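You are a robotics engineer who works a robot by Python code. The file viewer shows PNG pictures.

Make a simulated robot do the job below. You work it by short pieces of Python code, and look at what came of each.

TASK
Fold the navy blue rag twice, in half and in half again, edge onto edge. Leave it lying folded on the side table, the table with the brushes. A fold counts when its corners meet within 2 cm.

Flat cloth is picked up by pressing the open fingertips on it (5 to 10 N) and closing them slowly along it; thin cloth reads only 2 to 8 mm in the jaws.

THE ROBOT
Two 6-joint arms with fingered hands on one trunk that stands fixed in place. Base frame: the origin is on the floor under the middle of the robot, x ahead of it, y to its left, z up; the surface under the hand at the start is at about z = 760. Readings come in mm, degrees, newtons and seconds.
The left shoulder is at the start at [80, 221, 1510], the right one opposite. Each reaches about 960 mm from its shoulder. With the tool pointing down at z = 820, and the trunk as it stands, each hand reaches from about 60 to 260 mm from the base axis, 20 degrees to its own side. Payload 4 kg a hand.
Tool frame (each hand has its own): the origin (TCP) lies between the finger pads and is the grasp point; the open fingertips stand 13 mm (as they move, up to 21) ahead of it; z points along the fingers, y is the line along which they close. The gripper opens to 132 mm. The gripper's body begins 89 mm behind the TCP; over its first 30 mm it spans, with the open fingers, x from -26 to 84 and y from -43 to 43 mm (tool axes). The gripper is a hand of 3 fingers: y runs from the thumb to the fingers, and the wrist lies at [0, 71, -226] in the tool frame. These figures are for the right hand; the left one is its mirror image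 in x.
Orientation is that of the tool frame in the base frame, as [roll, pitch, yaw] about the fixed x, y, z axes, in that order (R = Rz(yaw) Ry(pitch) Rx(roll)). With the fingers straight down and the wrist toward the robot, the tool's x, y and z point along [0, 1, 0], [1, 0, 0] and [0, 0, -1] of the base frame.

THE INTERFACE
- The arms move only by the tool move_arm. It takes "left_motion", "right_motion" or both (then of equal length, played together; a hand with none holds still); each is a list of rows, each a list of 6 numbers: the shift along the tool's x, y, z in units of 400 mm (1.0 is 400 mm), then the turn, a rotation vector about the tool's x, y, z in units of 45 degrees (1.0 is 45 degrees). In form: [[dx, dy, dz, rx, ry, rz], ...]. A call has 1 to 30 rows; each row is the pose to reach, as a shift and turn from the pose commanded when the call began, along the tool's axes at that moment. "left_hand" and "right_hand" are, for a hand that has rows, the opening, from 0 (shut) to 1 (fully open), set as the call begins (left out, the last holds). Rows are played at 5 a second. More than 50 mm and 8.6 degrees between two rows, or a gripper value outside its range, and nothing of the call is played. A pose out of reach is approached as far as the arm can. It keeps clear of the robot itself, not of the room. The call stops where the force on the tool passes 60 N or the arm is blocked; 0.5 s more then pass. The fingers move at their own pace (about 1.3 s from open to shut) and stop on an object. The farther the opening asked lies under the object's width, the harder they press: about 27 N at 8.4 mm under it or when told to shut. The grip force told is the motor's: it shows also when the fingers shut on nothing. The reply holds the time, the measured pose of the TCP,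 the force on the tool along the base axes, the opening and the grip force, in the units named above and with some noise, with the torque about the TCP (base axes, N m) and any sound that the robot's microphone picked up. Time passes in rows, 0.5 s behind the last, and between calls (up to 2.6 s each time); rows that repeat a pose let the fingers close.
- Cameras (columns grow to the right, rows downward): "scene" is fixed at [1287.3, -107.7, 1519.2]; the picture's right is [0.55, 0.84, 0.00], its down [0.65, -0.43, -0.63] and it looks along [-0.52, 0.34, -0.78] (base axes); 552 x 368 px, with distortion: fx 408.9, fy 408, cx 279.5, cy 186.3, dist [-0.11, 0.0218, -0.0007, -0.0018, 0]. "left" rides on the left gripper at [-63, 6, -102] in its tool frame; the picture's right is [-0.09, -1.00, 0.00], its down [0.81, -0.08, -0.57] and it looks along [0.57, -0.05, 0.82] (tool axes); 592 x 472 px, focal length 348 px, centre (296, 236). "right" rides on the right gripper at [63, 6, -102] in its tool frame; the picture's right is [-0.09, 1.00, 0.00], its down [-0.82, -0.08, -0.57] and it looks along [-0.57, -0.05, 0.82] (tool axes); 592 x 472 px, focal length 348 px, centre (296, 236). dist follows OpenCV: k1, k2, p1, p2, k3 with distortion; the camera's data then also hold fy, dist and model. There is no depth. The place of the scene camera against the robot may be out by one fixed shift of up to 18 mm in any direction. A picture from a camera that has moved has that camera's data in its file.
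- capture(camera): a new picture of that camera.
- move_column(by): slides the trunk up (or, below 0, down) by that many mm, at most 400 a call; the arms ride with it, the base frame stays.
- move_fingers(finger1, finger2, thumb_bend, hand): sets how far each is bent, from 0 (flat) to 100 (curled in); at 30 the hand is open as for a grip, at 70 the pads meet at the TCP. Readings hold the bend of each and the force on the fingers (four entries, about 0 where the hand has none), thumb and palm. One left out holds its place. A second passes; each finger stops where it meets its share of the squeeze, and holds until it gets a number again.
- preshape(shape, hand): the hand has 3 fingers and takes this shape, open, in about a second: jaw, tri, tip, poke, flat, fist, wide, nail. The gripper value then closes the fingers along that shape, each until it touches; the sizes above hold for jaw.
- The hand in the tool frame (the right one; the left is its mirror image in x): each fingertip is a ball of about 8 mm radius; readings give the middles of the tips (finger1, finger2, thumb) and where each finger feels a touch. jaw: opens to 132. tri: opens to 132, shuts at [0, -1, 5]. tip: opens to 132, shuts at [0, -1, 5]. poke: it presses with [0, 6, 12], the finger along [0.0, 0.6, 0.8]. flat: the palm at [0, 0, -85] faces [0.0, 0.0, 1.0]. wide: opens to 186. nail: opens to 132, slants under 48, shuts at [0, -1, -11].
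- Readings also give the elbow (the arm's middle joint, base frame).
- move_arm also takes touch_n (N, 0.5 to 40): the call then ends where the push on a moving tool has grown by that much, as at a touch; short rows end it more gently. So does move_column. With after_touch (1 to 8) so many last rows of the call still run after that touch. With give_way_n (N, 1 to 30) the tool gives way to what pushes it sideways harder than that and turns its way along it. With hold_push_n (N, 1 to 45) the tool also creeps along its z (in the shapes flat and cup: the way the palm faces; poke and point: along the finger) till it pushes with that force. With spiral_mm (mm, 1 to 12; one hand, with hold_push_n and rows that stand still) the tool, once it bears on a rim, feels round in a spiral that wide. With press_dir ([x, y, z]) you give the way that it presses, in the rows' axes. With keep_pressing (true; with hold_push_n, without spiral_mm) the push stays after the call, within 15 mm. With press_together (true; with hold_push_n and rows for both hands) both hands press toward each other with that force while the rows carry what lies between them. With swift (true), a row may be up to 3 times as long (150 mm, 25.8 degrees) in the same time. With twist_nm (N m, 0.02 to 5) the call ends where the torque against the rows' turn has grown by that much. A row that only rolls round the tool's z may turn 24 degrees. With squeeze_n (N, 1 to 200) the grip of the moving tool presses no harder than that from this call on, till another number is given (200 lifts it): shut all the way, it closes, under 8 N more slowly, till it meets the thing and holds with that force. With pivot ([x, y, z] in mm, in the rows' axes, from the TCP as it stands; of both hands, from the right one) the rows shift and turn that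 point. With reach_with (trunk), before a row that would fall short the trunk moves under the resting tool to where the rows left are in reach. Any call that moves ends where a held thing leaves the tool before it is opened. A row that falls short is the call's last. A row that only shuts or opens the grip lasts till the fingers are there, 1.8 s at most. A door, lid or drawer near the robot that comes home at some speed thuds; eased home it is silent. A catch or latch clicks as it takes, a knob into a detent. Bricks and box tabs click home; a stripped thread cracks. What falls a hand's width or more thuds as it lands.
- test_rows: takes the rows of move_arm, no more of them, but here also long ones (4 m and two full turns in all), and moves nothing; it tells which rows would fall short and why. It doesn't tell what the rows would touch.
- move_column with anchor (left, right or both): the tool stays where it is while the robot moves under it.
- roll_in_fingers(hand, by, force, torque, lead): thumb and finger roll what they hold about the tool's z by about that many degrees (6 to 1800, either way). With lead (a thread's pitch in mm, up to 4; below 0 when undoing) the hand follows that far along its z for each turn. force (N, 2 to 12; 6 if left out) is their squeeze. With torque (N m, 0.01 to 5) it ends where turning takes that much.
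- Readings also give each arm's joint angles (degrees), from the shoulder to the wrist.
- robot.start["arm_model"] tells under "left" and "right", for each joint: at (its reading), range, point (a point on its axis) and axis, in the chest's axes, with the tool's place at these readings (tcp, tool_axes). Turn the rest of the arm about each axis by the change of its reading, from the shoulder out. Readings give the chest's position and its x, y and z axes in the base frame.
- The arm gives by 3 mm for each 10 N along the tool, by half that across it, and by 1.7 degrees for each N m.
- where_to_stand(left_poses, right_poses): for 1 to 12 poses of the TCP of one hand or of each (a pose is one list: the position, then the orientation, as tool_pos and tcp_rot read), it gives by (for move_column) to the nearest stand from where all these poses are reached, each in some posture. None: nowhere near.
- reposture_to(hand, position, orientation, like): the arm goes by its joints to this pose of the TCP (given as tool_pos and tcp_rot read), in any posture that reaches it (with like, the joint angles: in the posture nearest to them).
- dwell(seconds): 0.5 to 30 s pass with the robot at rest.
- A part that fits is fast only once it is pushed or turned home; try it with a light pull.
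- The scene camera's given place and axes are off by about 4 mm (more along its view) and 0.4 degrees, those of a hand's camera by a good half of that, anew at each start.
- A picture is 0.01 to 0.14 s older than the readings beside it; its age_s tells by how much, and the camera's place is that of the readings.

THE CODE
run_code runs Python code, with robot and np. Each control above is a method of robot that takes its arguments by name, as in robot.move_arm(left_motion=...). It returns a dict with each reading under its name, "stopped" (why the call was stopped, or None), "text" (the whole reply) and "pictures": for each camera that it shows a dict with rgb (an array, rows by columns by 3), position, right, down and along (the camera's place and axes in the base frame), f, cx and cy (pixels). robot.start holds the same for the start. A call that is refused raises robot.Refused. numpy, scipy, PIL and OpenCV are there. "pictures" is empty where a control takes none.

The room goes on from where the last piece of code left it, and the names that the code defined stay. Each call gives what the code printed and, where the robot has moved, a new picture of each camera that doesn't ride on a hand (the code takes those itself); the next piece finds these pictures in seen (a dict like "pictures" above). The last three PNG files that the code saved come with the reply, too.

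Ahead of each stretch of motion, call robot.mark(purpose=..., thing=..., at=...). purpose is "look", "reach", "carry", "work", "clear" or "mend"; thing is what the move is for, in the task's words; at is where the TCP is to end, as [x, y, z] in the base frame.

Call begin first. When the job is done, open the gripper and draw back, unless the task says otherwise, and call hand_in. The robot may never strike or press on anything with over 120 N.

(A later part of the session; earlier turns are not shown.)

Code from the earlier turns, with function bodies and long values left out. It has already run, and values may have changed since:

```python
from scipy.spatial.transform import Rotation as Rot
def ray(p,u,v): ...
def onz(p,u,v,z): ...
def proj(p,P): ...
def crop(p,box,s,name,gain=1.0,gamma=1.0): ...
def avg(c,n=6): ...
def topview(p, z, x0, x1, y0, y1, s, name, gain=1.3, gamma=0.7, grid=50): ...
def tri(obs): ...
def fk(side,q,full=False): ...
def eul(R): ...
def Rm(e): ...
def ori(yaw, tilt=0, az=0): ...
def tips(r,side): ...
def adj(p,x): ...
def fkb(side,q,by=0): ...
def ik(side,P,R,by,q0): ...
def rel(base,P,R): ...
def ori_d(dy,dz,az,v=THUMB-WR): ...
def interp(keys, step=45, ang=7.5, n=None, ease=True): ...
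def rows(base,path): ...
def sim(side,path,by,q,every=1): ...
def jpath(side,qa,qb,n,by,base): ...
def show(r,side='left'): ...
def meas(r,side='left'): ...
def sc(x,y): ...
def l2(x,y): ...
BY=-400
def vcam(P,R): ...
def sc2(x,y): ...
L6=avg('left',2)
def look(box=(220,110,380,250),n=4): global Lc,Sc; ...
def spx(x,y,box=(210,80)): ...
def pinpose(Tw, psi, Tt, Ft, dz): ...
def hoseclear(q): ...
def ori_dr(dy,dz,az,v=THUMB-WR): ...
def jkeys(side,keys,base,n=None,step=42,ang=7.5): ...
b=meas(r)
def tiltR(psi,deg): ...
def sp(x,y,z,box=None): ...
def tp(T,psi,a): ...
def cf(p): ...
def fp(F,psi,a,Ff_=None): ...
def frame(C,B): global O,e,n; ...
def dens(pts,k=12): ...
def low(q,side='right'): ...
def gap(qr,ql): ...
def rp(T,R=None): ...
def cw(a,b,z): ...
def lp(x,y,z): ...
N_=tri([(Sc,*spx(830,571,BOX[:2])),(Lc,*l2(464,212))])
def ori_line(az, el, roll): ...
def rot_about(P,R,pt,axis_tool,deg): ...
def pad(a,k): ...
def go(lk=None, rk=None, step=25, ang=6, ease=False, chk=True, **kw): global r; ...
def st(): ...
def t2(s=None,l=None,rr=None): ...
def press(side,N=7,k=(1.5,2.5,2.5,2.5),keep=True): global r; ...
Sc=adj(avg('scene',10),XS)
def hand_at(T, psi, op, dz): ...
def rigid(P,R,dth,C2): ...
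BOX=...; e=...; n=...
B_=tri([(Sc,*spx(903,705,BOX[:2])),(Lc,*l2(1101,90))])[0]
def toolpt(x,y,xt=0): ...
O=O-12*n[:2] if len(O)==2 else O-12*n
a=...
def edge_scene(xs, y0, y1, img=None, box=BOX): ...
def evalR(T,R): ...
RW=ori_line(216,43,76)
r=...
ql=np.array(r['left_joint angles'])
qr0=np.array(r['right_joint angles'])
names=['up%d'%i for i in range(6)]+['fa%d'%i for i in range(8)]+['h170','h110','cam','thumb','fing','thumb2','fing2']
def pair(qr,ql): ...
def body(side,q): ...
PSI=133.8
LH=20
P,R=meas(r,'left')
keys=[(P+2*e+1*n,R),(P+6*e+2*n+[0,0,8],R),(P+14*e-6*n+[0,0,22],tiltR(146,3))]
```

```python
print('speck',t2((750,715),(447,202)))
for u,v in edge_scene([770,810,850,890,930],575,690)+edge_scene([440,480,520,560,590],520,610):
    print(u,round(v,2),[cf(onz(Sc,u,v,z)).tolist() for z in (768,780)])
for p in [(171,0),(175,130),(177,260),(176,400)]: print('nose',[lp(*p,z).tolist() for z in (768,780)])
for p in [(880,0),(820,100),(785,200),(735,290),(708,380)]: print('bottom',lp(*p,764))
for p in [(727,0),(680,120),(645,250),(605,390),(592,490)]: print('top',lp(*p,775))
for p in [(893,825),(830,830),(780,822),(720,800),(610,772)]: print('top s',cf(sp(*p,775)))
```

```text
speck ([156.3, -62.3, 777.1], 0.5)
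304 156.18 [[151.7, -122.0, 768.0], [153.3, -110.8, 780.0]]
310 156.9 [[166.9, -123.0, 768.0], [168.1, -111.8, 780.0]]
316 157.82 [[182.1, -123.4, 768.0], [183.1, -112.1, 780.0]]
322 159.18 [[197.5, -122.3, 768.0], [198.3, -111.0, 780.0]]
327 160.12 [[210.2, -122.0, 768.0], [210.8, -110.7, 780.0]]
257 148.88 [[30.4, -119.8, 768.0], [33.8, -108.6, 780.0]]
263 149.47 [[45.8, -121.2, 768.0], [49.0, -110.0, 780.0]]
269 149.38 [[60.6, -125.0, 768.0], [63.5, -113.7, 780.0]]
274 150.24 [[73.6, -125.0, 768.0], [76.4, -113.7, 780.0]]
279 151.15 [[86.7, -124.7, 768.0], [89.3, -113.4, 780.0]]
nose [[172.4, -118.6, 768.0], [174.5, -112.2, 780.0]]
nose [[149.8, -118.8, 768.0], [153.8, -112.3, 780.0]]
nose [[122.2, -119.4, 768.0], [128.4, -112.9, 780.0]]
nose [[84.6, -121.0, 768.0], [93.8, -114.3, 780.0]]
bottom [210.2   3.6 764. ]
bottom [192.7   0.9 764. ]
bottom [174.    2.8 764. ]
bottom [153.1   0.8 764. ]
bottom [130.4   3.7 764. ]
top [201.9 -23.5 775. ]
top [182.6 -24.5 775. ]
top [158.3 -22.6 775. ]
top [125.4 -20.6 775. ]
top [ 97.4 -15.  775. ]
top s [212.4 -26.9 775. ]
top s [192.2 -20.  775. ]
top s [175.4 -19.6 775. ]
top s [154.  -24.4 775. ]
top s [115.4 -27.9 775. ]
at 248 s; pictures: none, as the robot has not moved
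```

```python
LH=60
OP=104
keys=[hand_at(cw(150,4,805),PSI,OP,14),hand_at(cw(152,-1,777),PSI,OP,19)]
robot.mark(purpose="reach",thing="navy blue rag",at=[float(v) for v in keys[-1][0]])
go(lk=keys,step=10,ease=True,left_hand=OP/132)
print(r['left_fingertips'],r['left_grip_width'])
look(BOX)
```

```text
rows 9 err 0.0 gap 39.0 hose 108.0 low 818.0
t 250.5 None L [[163.9, -121.2, 794.5], [140.1, -121.5, 794.7], [152.5, -2.0, 775.9]] [0.3, 0.0, -0.5] R thumb [98.3, -2.6, 769.3] [0.2, 0.8, 4.8]
[[-11.8, 59.6, 5.1], [12.0, 60.0, 5.2], [0.0, -61.0, 3.9]] 102.8
at 250 s; pictures: scene, b.png, c.png
```

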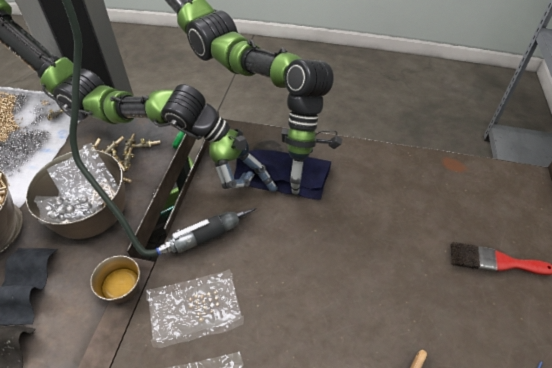

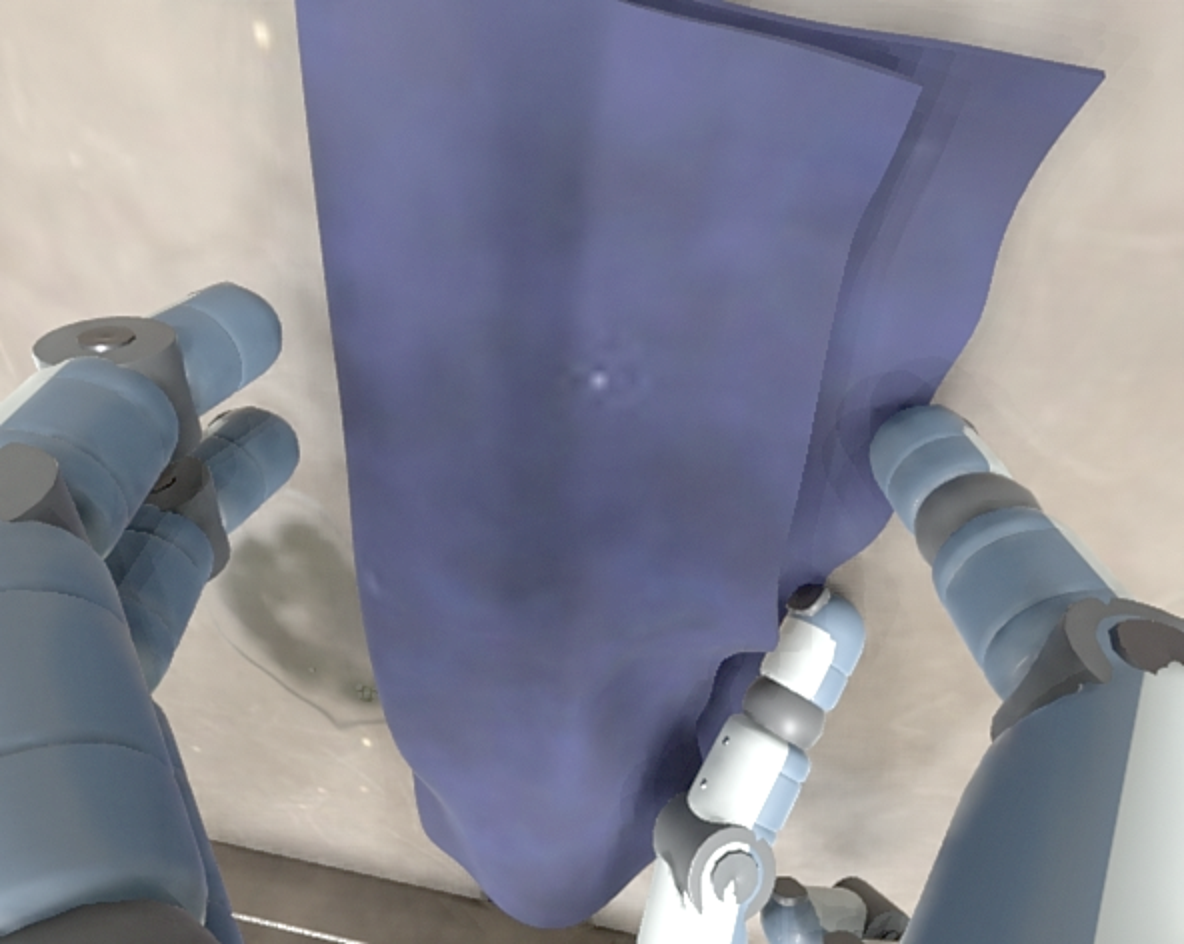

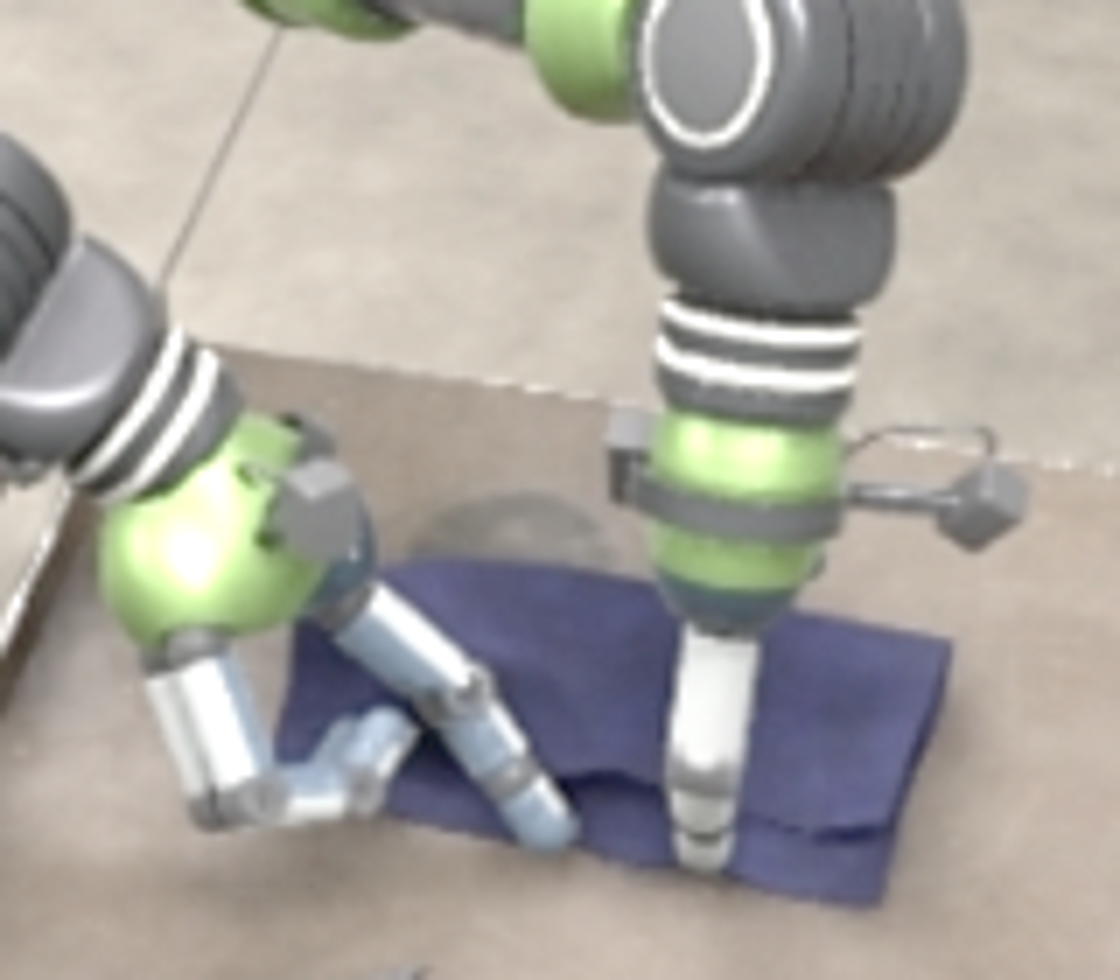

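```python
robot.mark(purpose="work",thing="navy blue rag",at=[float(v) for v in meas(r,'left')[0]+[0,0,-5]])
press('left',N=5,k=(3,4.5,5,5))
keys=[rp(cw(98,0,782),RW),rp(cw(80,5,825),RW)]
robot.mark(purpose="clear",thing="navy blue rag",at=[float(v) for v in keys[-1][0]])
go(rk=keys,step=14,ease=True)
look(BOX)
```

```text
t 251.8 None L [[163.8, -120.8, 787.0], [140.0, -121.2, 787.1], [152.9, -2.8, 769.3]] [0.2, 0.6, 6.3] R thumb [97.3, -3.7, 770.7] [0.4, -0.6, 5.2]
rows 7 err 0.0 gap 32.0 hose 82.0 low 824.0
t 253.8 None L [[163.8, -119.5, 787.7], [140.0, -119.9, 787.8], [152.6, 1.3, 770.2]] [-0.8, -0.2, 5.6] R thumb [81.8, 5.7, 821.1] [-0.6, 0.5, 0.2]
at 254 s; pictures: scene, b.png, c.png
```

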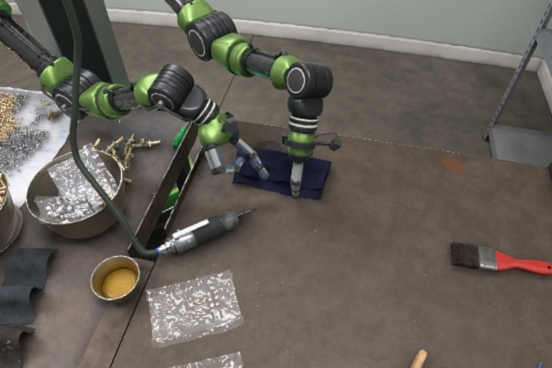

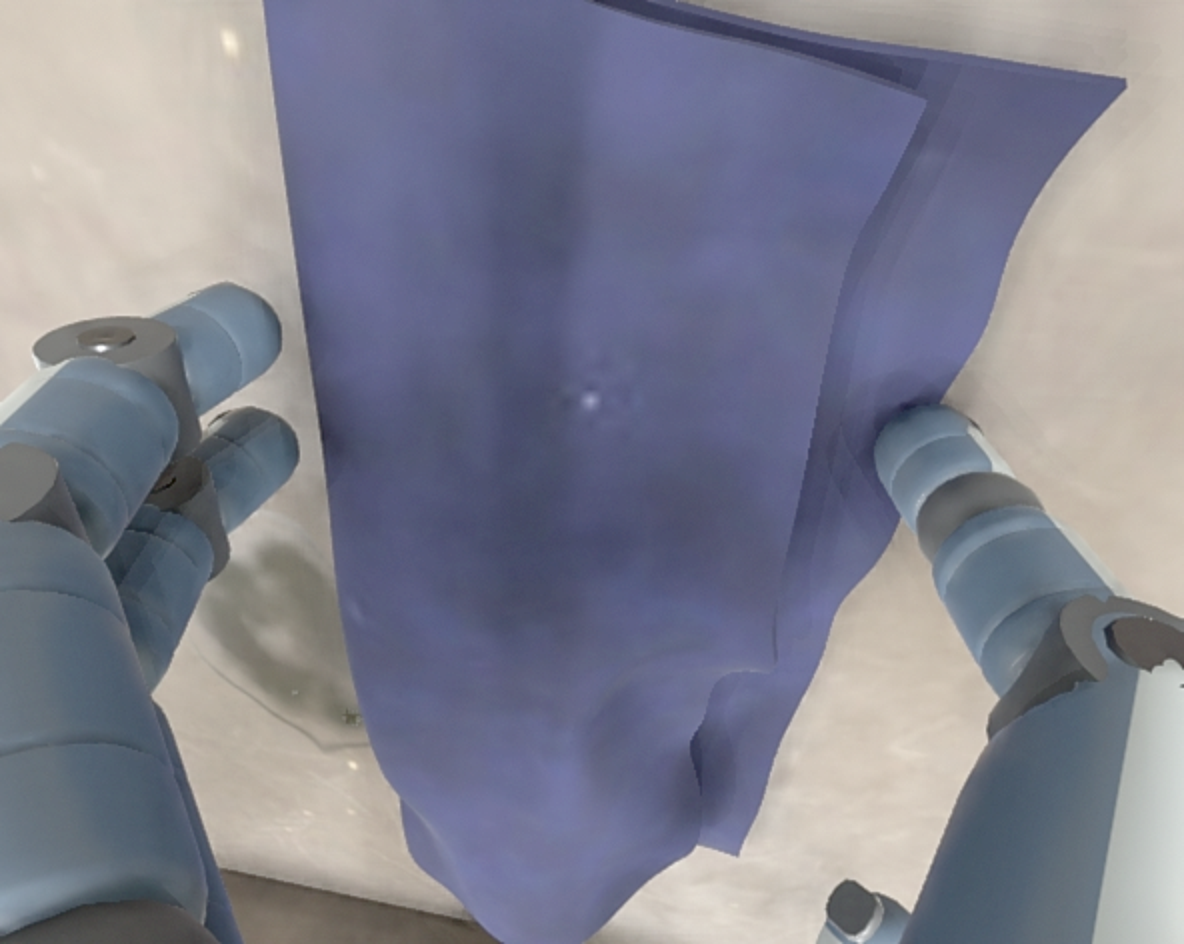

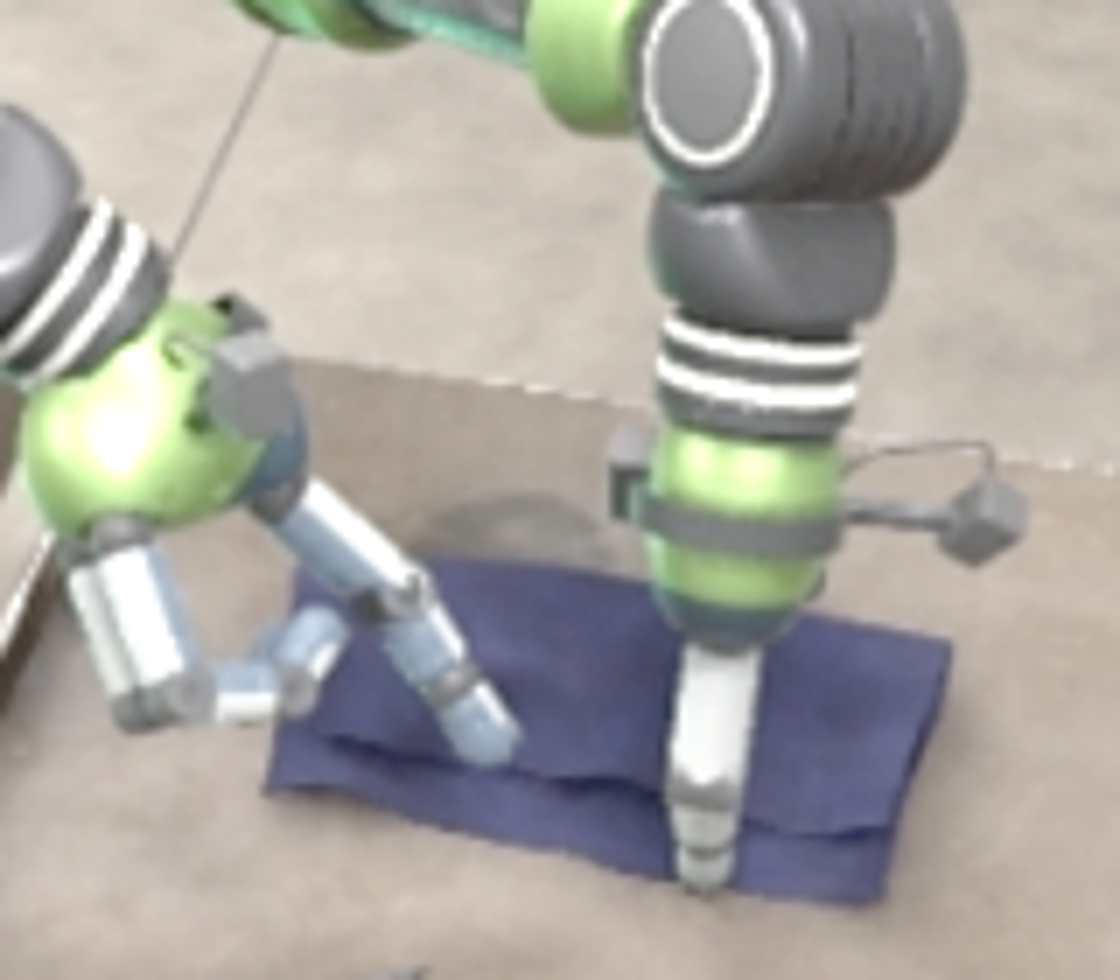

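```python
def sweep(op,dz,k=4,N=5):
    global r
    P,R=meas(r,'left'); ft=np.array(r['left_fingertips']); T=P+R@ft[2]
    d=(r['left_grip_width']-op)/2
    th=ft[2]+[0,d,0]; fi=ft[:2].mean(0)-[0,d,0]
    sep=fi[1]-th[1]; a=np.degrees(np.arcsin((dz+(fi[2]-th[2]))/sep)); R2=tiltR(PSI,a)
    path=interp([(P,R),(T-R2@th,R2)],n=k,ease=False); path+=[path[-1]]
    r=robot.move_arm(left_motion=rows((P,R),path),left_hand=(op+1)/132,squeeze_n=7,hold_push_n=N,press_dir=(R.T@np.array([0,0,-1.])).tolist(),keep_pressing=True); st(); print(r['left_finger forces'])
def rep(sx,lx,nose,bot,top,zt=775):
    print('speck',t2(sx,lx) if sx else lp(*lx,zt)); print('nose',[lp(*p,776).tolist() for p in nose]); print('bot',[lp(*p,764).tolist() for p in bot]); print('top',[lp(*p,zt).tolist() for p in top])
rep(None,(590,400),[(265,0),(305,330),(335,580)],[(1126,82),(1020,230),(970,360)],[(925,100),(855,245),(820,400),(790,560)])
print('A',t2((888,828),(925,100)))
robot.mark(purpose="work",thing="navy blue rag",at=[float(v) for v in meas(r,'left')[0]+6*n])
sweep(90,13)
look(BOX)
```

```text
speck [153.7 -62.3 775. ]
nose [[208.8, -113.6, 776.0], [159.0, -115.1, 776.0], [96.1, -117.0, 776.0]]
bot [[211.2, 6.3, 764.0], [190.1, 1.1, 764.0], [167.8, 2.4, 764.0]]
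top [[206.8, -22.1, 775.0], [187.1, -25.2, 775.0], [161.0, -23.0, 775.0], [125.1, -18.8, 775.0]]
A ([209.1, -22.9, 778.1], 2.0)
t 255.5 None L [[163.6, -98.6, 783.1], [138.9, -99.2, 782.4], [152.1, -8.5, 772.1]] [0.4, 0.1, 3.8] R thumb [82.0, 5.8, 821.0] [-0.5, 1.1, 0.2]
[0.0, 0.0, 0.0, 0.1, 1.3, 0.0]
at 255 s; pictures: scene, b.png, c.png
```

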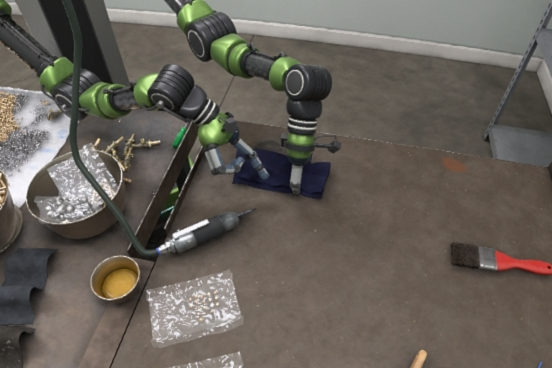

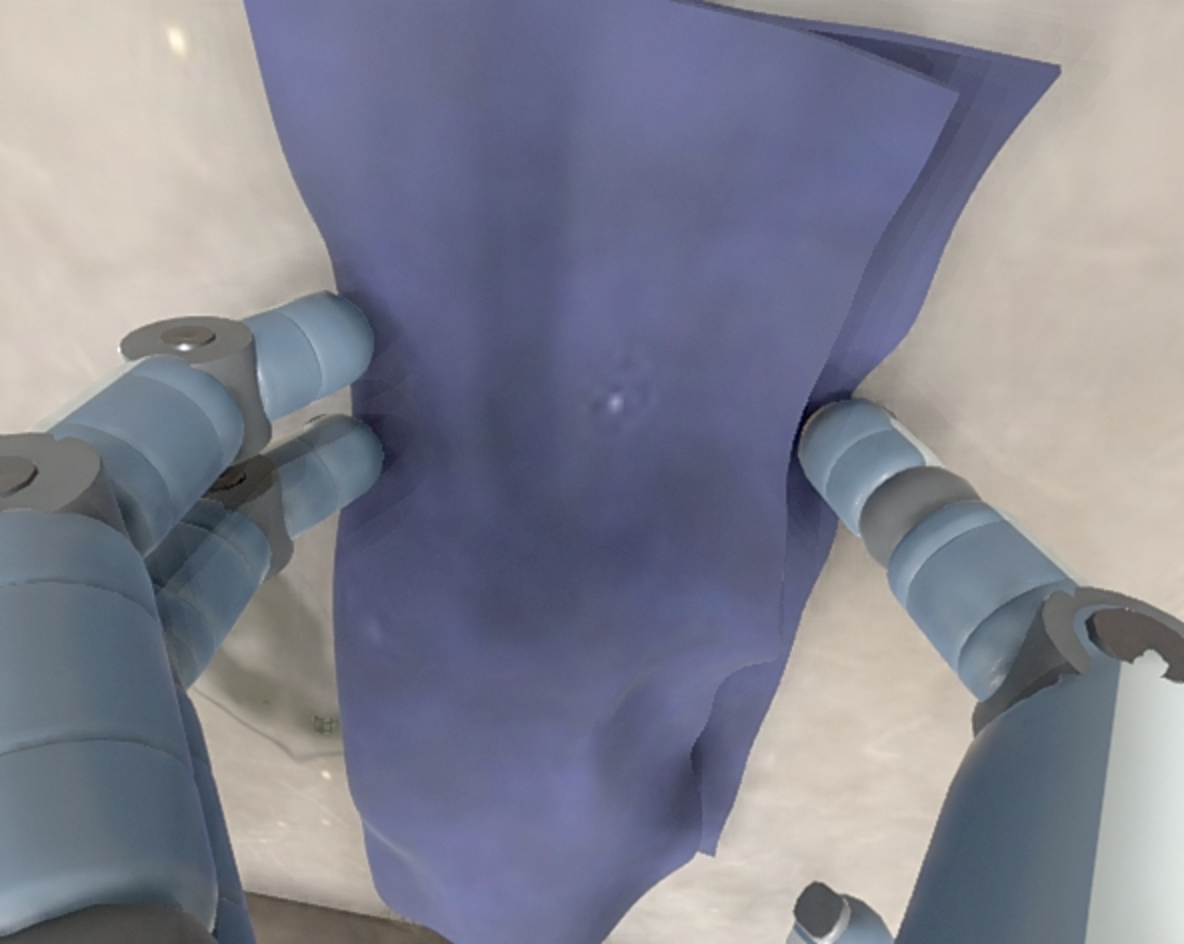

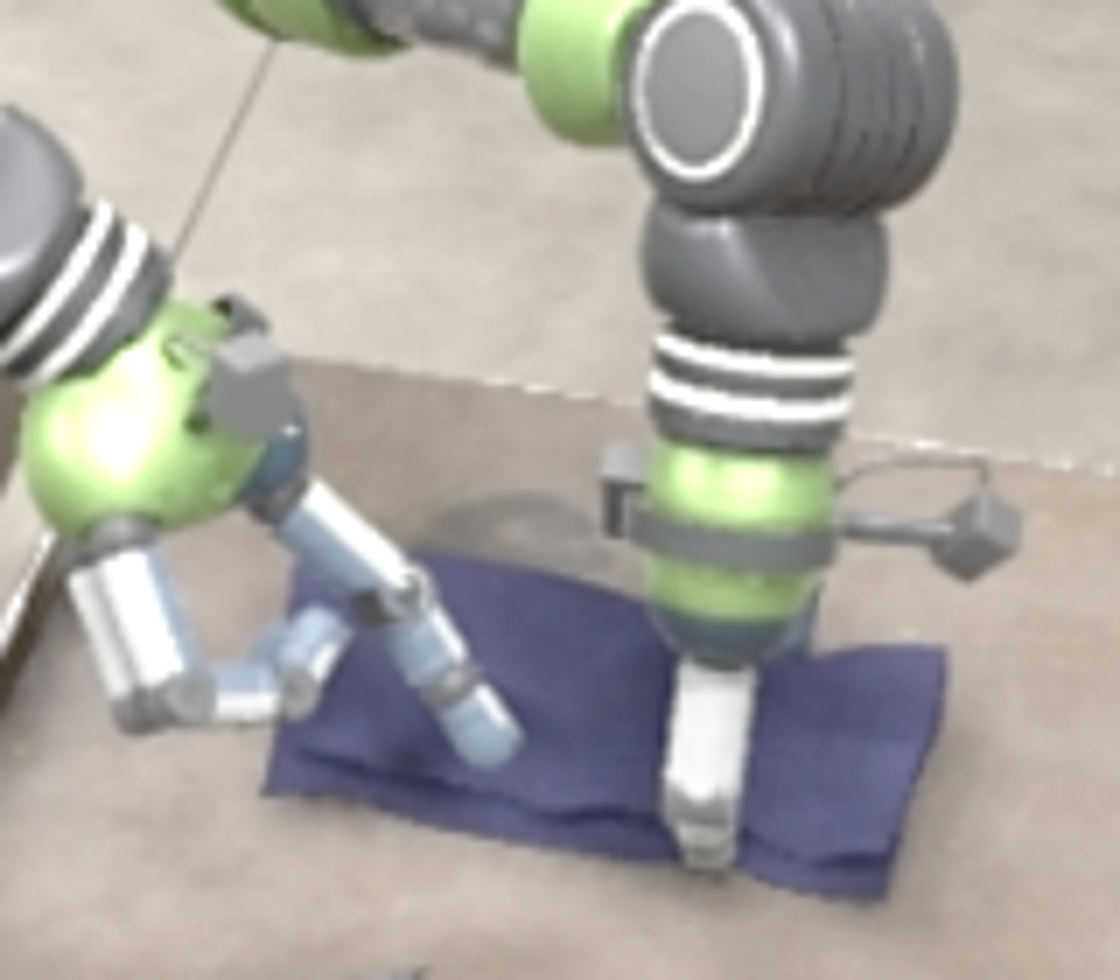

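```python
show(r)
rep(None,(615,402),[(245,0),(285,150),(330,260),(352,400),(335,570),(345,760)],[(1060,70),(990,170),(940,260),(912,330),(855,395),(835,540),(790,660),(715,855)],[(957,93),(885,230),(835,340),(790,460),(782,620)])
print('A',t2((887,855),(957,93)),'speck',t2((762,752),(615,402)))
```

```text
t 255.5 stopped None
  tool_pos [794.1, 293.1, 781.2]
  tcp_rot [171.9, 0.3, -136.0]
  contact_force [0.4, 0.1, 3.8]
  grip_width 74.7
  finger_force 1.3
  finger forces [0.0, 0.0, 0.0, 0.1, 1.3, 0.0]
  fingertips [[-12.2, 44.6, 4.5], [12.5, 45.2, 5.2], [-0.4, -46.1, 2.6]]
  joint angles [8.2, 62.4, 0.0, 41.7, 25.4, -84.3, 127.6]
  elbow [426.7, 271.2, 969.7]
  tips [[771.8, 333.8, 783.1], [753.5, 317.1, 782.4], [825.9, 260.8, 772.1]] chest [3.9, 1.1, 1110.1]
["left joints allow a turn about the tool's z of: [20.0, -40.0]"]
speck [157.  -49.8 775. ]
nose [[209.7, -106.5, 776.0], [191.3, -103.8, 776.0], [175.4, -98.7, 776.0], [149.6, -97.7, 776.0], [105.4, -106.1, 776.0], [31.6, -111.8, 776.0]]
bot [[212.7, 4.4, 764.0], [199.3, 0.5, 764.0], [185.5, -1.6, 764.0], [173.5, -1.8, 764.0], [160.0, -7.3, 764.0], [126.8, -1.1, 764.0], [89.2, -0.8, 764.0], [-2.9, -0.5, 764.0]]
top [[209.2, -11.3, 775.0], [191.4, -14.6, 775.0], [174.0, -16.6, 775.0], [150.9, -17.7, 775.0], [112.3, -9.4, 775.0]]
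A ([211.0, -12.0, 777.3], 1.6) speck ([161.6, -48.2, 777.9], 2.9)
at 255 s; pictures: none, as the robot has not moved
```

```python
import matplotlib
matplotlib.use('Agg')
import matplotlib.pyplot as plt
L6=avg('left',6); a=L6['rgb'].astype(float); b=a[...,2]-a[...,0]
def trace(v,u0,u1,img=b):
    row=img[v,u0:u1]; lo=np.median(row[:3]); hi=np.median(row[-3:]); th=(lo+hi)/2
    s=np.sign(row-th); i=np.where(s[1:]!=s[:-1])[0]
    if len(i)==0: return None
    i=i[0]; return u0+i+(th-row[i])/(row[i+1]-row[i])
lum=a[...,0]
bx=np.interp(np.arange(472),np.array([70,170,260,330,395,540,660,855])/2,np.array([1060,990,940,912,855,835,790,715])/2)
nx=np.interp(np.arange(472),np.array([0,150,260,400,570,760,880])/2,np.array([245,285,330,352,335,345,372])/2)
B_=[];N_=[]
for v in list(range(38,196))+list(range(275,425)):
    u=trace(v,int(bx[v])-7,int(bx[v])+8,lum)
    if u: B_.append(cf(onz(L6,u,v,764))[:2] if False else [(onz(L6,u,v,764)-O)@e,(onz(L6,u,v,764)-O)@n])
for v in list(range(0,142))+list(range(258,430)):
    u=trace(v,int(nx[v])-7,int(nx[v])+8,lum)
    if u: N_.append([(onz(L6,u,v,776)-O)@e,(onz(L6,u,v,776)-O)@n])
B_=np.array(B_);N_=np.array(N_)
fig,ax=plt.subplots(2,1,figsize=(14,9)); ax[0].plot(*B_.T,'.',ms=3); ax[1].plot(*N_.T,'.',ms=3)
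for x in ax: x.grid(); x.set_xticks(range(0,220,10))
plt.savefig('a.png',dpi=80)
crop(L6,(380,10,560,230),5,'b.png',1.3,0.62)
```

```text
Traceback (most recent call last):
  File "code159", line 1, in <module>
    import matplotlib
ModuleNotFoundError: No module named 'matplotlib'
at 255 s; pictures: none, as the robot has not moved
```

```python
import cv2
L6=avg('left',6); a=L6['rgb'].astype(float); lum=a[...,0]
def trace(v,u0,u1,img):
    row=img[v,u0:u1]; lo=np.median(row[:3]); hi=np.median(row[-3:]); th=(lo+hi)/2
    s=np.sign(row-th); i=np.where(s[1:]!=s[:-1])[0]
    if len(i)==0: return None
    i=i[0]; return u0+i+(th-row[i])/(row[i+1]-row[i])
bx=np.interp(np.arange(472),np.array([70,170,260,330,395,540,660,855])/2,np.array([1060,990,940,912,855,835,790,715])/2)
nx=np.interp(np.arange(472),np.array([0,150,260,400,570,760,880])/2,np.array([245,285,330,352,335,345,372])/2)
B_=[];N_=[]
for v in list(range(38,196))+list(range(275,425)):
    u=trace(v,int(bx[v])-7,int(bx[v])+8,lum)
    if u: w=onz(L6,u,v,764)-O; B_.append([w@e,w@n])
for v in list(range(0,142))+list(range(258,430)):
    u=trace(v,int(nx[v])-7,int(nx[v])+8,lum)
    if u: w=onz(L6,u,v,776)-O; N_.append([w@e,w@n])
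B_=np.array(B_);N_=np.array(N_)
im=np.full((900,1300,3),255,np.uint8)
for x in range(0,230,10): cv2.line(im,(40+x*5,0),(40+x*5,900),(220,220,220),1); cv2.putText(im,str(x),(30+x*5,450),0,0.4,(0,0,0))
for p in B_: cv2.circle(im,(int(40+p[0]*5),int(200-p[1]*22)),2,(200,0,0),-1)
for p in N_: cv2.circle(im,(int(40+p[0]*5),int(650-(p[1]+105)*22)),2,(0,0,200),-1)
cv2.imwrite('a.png',im)
crop(L6,(380,10,560,230),5,'b.png',1.3,0.62)
```

```text
at 255 s; pictures: a.png, b.png
```

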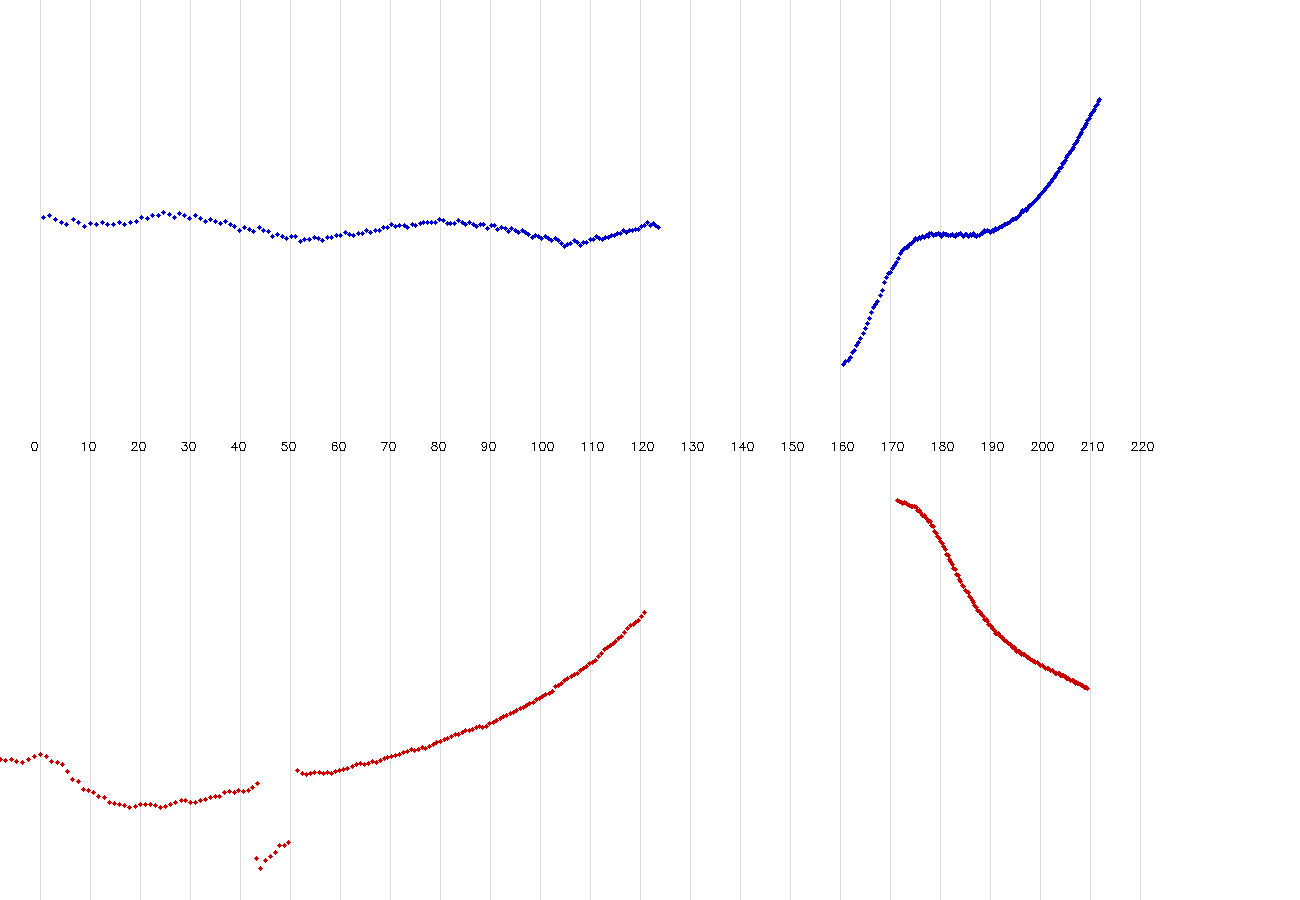

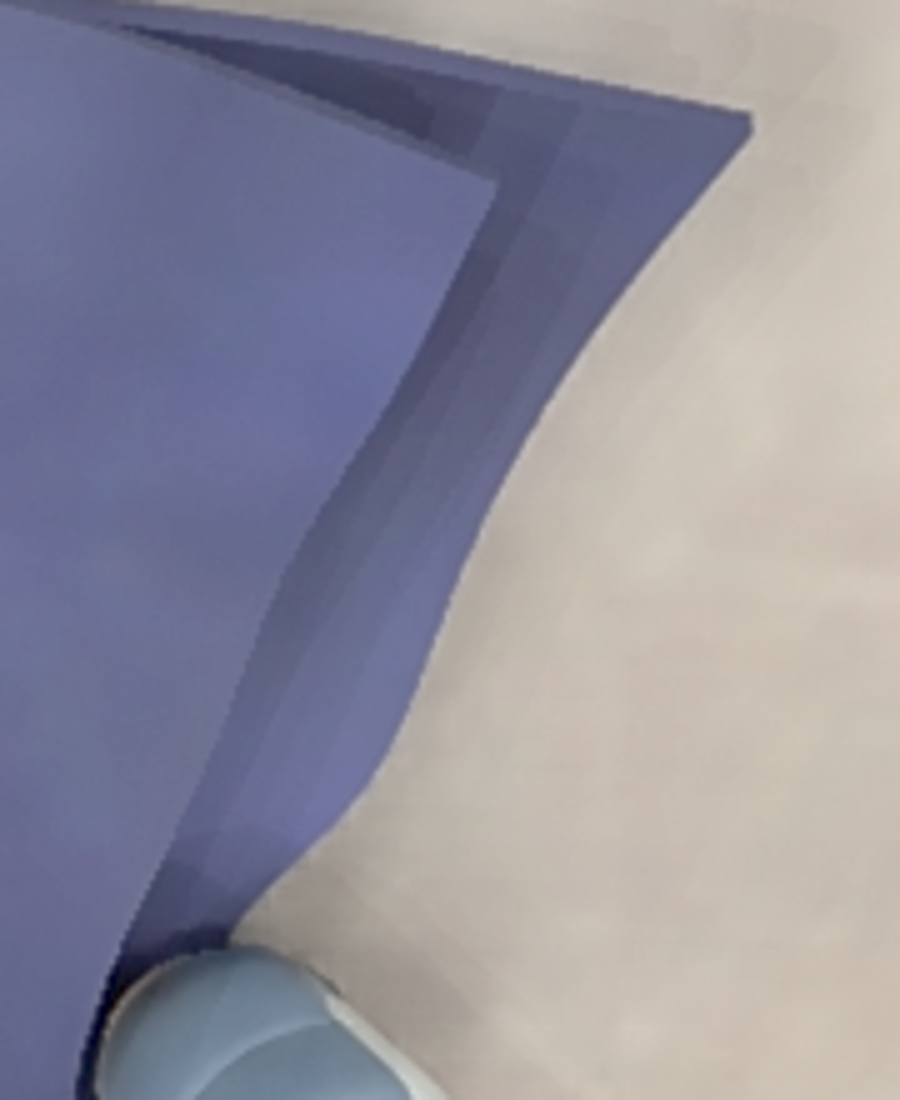

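```python
def fork(Tw,Fw,el):
    # right hand open: thumb at Tw, finger2 (lower) at Fw; el: elevation of -z
    Tw=np.array(Tw,float); Fw=np.array(Fw,float); d=Fw-Tw; s=np.linalg.norm(d); h=np.sqrt(s*s-144)/2
    th=np.array([0,-h-0.5,4.]); f2=np.array([-12,h-0.5,5.]); u=(f2-th)/np.linalg.norm(f2-th); U=d/s
    z0=np.array([0,0,1.]); w=z0-(z0@u)*u; w/=np.linalg.norm(w)
    dn=np.array([0,0,-1.]); W=dn-(dn@U)*U; W/=np.linalg.norm(W)
    best=None
    for sg in (1,-1):
        W2=Rot.from_rotvec(U*np.radians(sg*(90-el))).as_matrix()@W
        R=np.c_[U,W2,np.cross(U,W2)]@np.c_[u,w,np.cross(u,w)].T
        if best is None or R[2,0]>best[2,0]: best=R
    return (Tw-best@th,best),2*h-17
qr0=np.array(r['right_joint angles']); ql=np.array(r['left_joint angles'])
for T_ in ((30,-92),(45,-88),(55,-85),(40,-60)):
    for el in (50,55,60,65,70,75):
        (P_,R_),op=fork(cw(*T_,773),cw(3,-5,771),el); q,er=ik('right',P_,R_,BY,qr0)
        print(T_,el,'op',round(op),'err',round(er,1),'gap',pair(q,ql)[0],'hose',hoseclear(q)[0],'low',low(q),'f1 z',round((P_+R_@[12,op/2+8,5])[2]),q.round())
```

```text
(30, -92) 50 op 73 err 0.0 gap 77 hose 93 low 795 f1 z 786 [-29.  42.   0.  72.  39. -81.  76.]
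(30, -92) 55 op 73 err 0.0 gap 66 hose 90 low 812 f1 z 785 [-29.  45.   0.  68.  39. -84.  78.]
(30, -92) 60 op 73 err 0.0 gap 56 hose 85 low 832 f1 z 783 [-29.  49.   0.  62.  39. -86.  80.]
(30, -92) 65 op 73 err 0.0 gap 45 hose 80 low 855 f1 z 781 [-29.  53.   0.  55.  39. -88.  82.]
(30, -92) 70 op 73 err 0.0 gap 34 hose 76 low 882 f1 z 779 [-28.  58.   0.  47.  40. -89.  83.]
(30, -92) 75 op 73 err 0.0 gap 24 hose 66 low 920 f1 z 777 [-28.  64.   0.  35.  40. -89.  82.]
(45, -88) 50 op 75 err 0.0 gap 64 hose 111 low 794 f1 z 786 [-31.  41.   0.  72.  33. -74.  85.]
(45, -88) 55 op 75 err 0.0 gap 58 hose 106 low 811 f1 z 785 [-31.  45.   0.  68.  33. -77.  87.]
(45, -88) 60 op 75 err 0.0 gap 48 hose 99 low 830 f1 z 783 [-30.  48.   0.  63.  34. -80.  89.]
(45, -88) 65 op 75 err 0.0 gap 38 hose 91 low 852 f1 z 781 [-30.  52.   0.  56.  35. -82.  90.]
(45, -88) 70 op 75 err 0.0 gap 29 hose 85 low 878 f1 z 779 [-30.  57.   0.  49.  36. -84.  91.]
(45, -88) 75 op 75 err 0.0 gap 20 hose 73 low 912 f1 z 777 [-29.  63.   0.  38.  38. -84.  91.]
(55, -85) 50 op 78 err 0.0 gap 52 hose 124 low 796 f1 z 786 [-33.  42.   0.  72.  28. -70.  91.]
(55, -85) 55 op 78 err 0.0 gap 52 hose 117 low 812 f1 z 785 [-32.  45.   0.  67.  29. -73.  93.]
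(55, -85) 60 op 78 err 0.0 gap 44 hose 108 low 831 f1 z 783 [-31.  49.   0.  62.  30. -76.  95.]
(55, -85) 65 op 78 err 0.0 gap 34 hose 99 low 852 f1 z 781 [-31.  52.   0.  56.  32. -78.  96.]
(55, -85) 70 op 78 err 0.0 gap 26 hose 91 low 877 f1 z 779 [-30.  57.   0.  49.  34. -80.  97.]
(55, -85) 75 op 78 err 0.0 gap 18 hose 78 low 910 f1 z 777 [-30.  62.   0.  39.  35. -80.  97.]
(40, -60) 50 op 48 err 0.0 gap 63 hose 114 low 795 f1 z 786 [-31.  41.   0.  73.  28. -73.  89.]
(40, -60) 55 op 48 err 0.0 gap 59 hose 106 low 811 f1 z 785 [-31.  45.   0.  68.  29. -76.  91.]
(40, -60) 60 op 48 err 0.0 gap 50 hose 98 low 829 f1 z 783 [-30.  48.   0.  63.  31. -79.  93.]
(40, -60) 65 op 48 err 0.0 gap 41 hose 89 low 850 f1 z 781 [-30.  52.   0.  57.  32. -81.  94.]
(40, -60) 70 op 48 err 0.0 gap 33 hose 82 low 875 f1 z 779 [-29.  56.   0.  50.  34. -82.  95.]
(40, -60) 75 op 48 err 0.0 gap 26 hose 69 low 907 f1 z 777 [-29.  62.   0.  40.  36. -82.  94.]
at 255 s; pictures: none, as the robot has not moved
```

```python
(Pf,Rf),opf=fork(cw(30,-92,773),cw(3,-5,771),58)
LH=46
lk=[hand_at(cw(152,-5,778),PSI,75,17),hand_at(cw(160,3,783),PSI,75,22)]
rk=[(Pf+[0,-8,75]+10*e,Rf)]
robot.mark(purpose="reach",thing="navy blue rag",at=[float(v) for v in Pf])
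go(lk=lk,rk=rk,step=20,ease=True)
look(BOX)
```

```text
rows 8 err 7.0 gap 36.0 hose 63.0 low 827.0
NOT RUN [[  0.   50.   81.  827. ]
 [  0.   50.   78.  829. ]
 [  0.   53.   74.  831. ]
 [  0.   61.   70.  835. ]
 [  0.   54.   67.  841. ]
 [  1.5  48.   65.  847. ]
 [  5.2  39.   64.  852. ]
 [  7.   36.   63.  855. ]]
at 255 s; pictures: b.png, c.png
```

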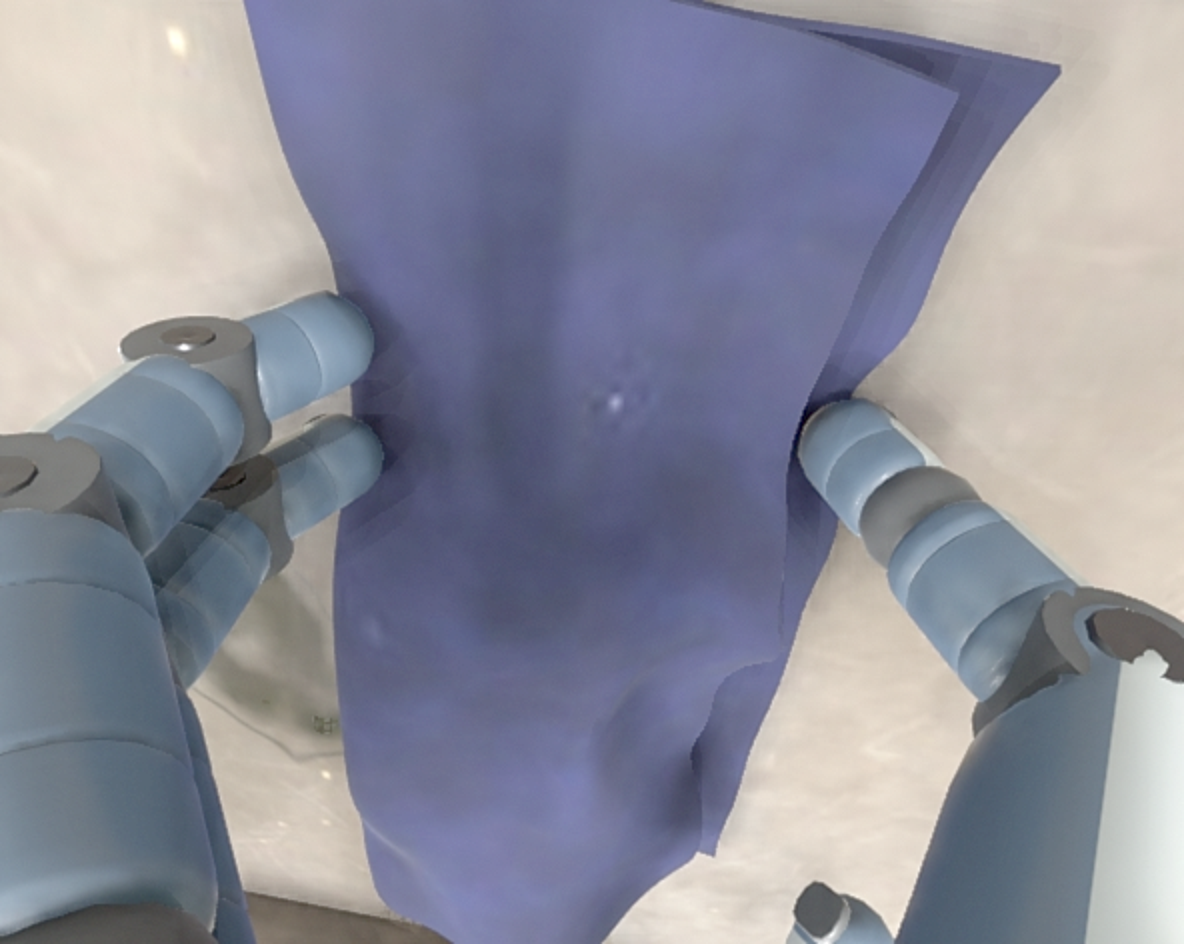

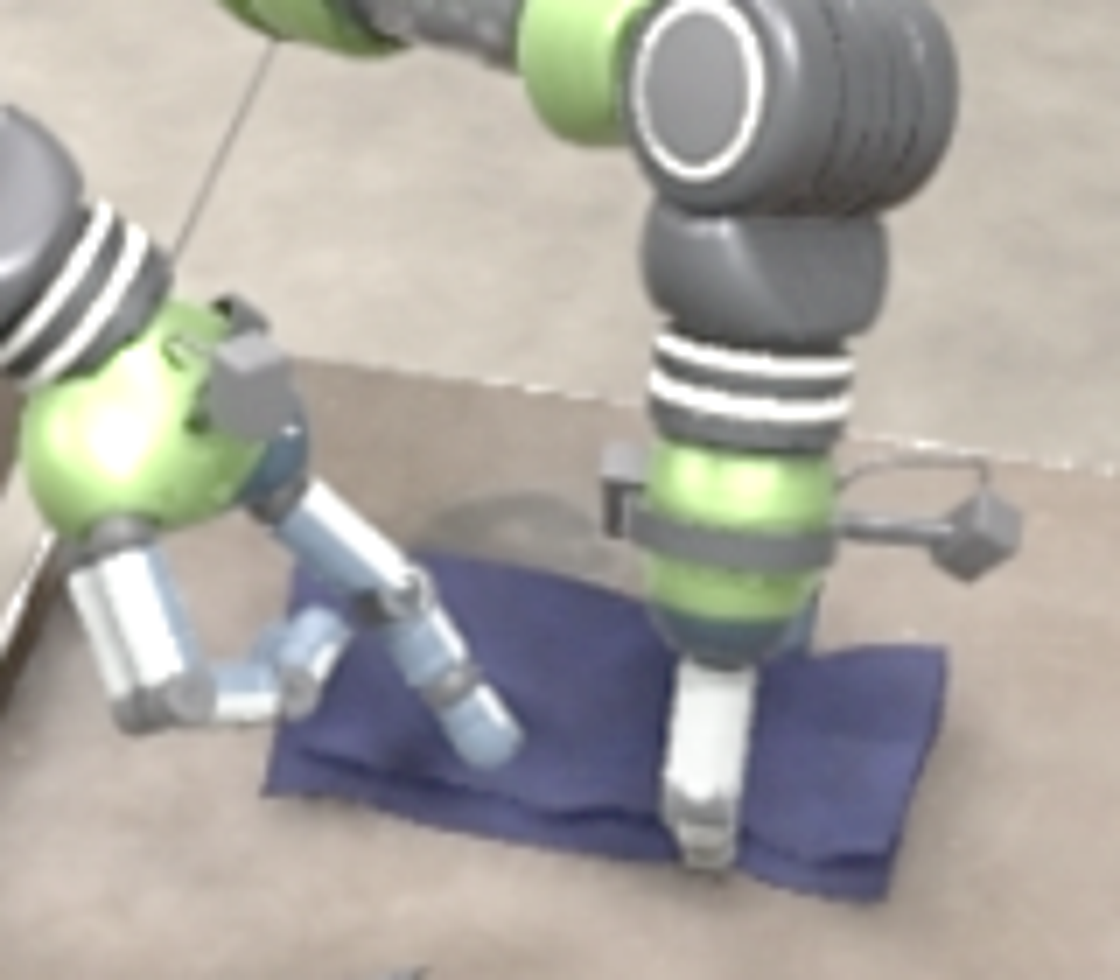

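```python
lk=[hand_at(cw(152,-8,773),PSI,75,19),hand_at(cw(155,-3,786),PSI,75,13),hand_at(cw(162,4,796),PSI,75,4)]
go(lk=lk,rk=rk,step=20,ease=True)
look(BOX)
```

```text
rows 8 err 0.0 gap 48.0 hose 63.0 low 827.0
stopped in row 7 (left hand): the held thing left the tool; the commanded pose is now the measured one
t 258.6 None L [[174.4, -93.7, 801.5], [149.9, -93.5, 801.4], [161.8, 14.1, 795.6]] [-0.8, 0.4, -0.3] R thumb [40.1, -114.5, 845.4] [-0.1, 0.3, 0.3]
at 259 s; pictures: scene, b.png, c.png
```

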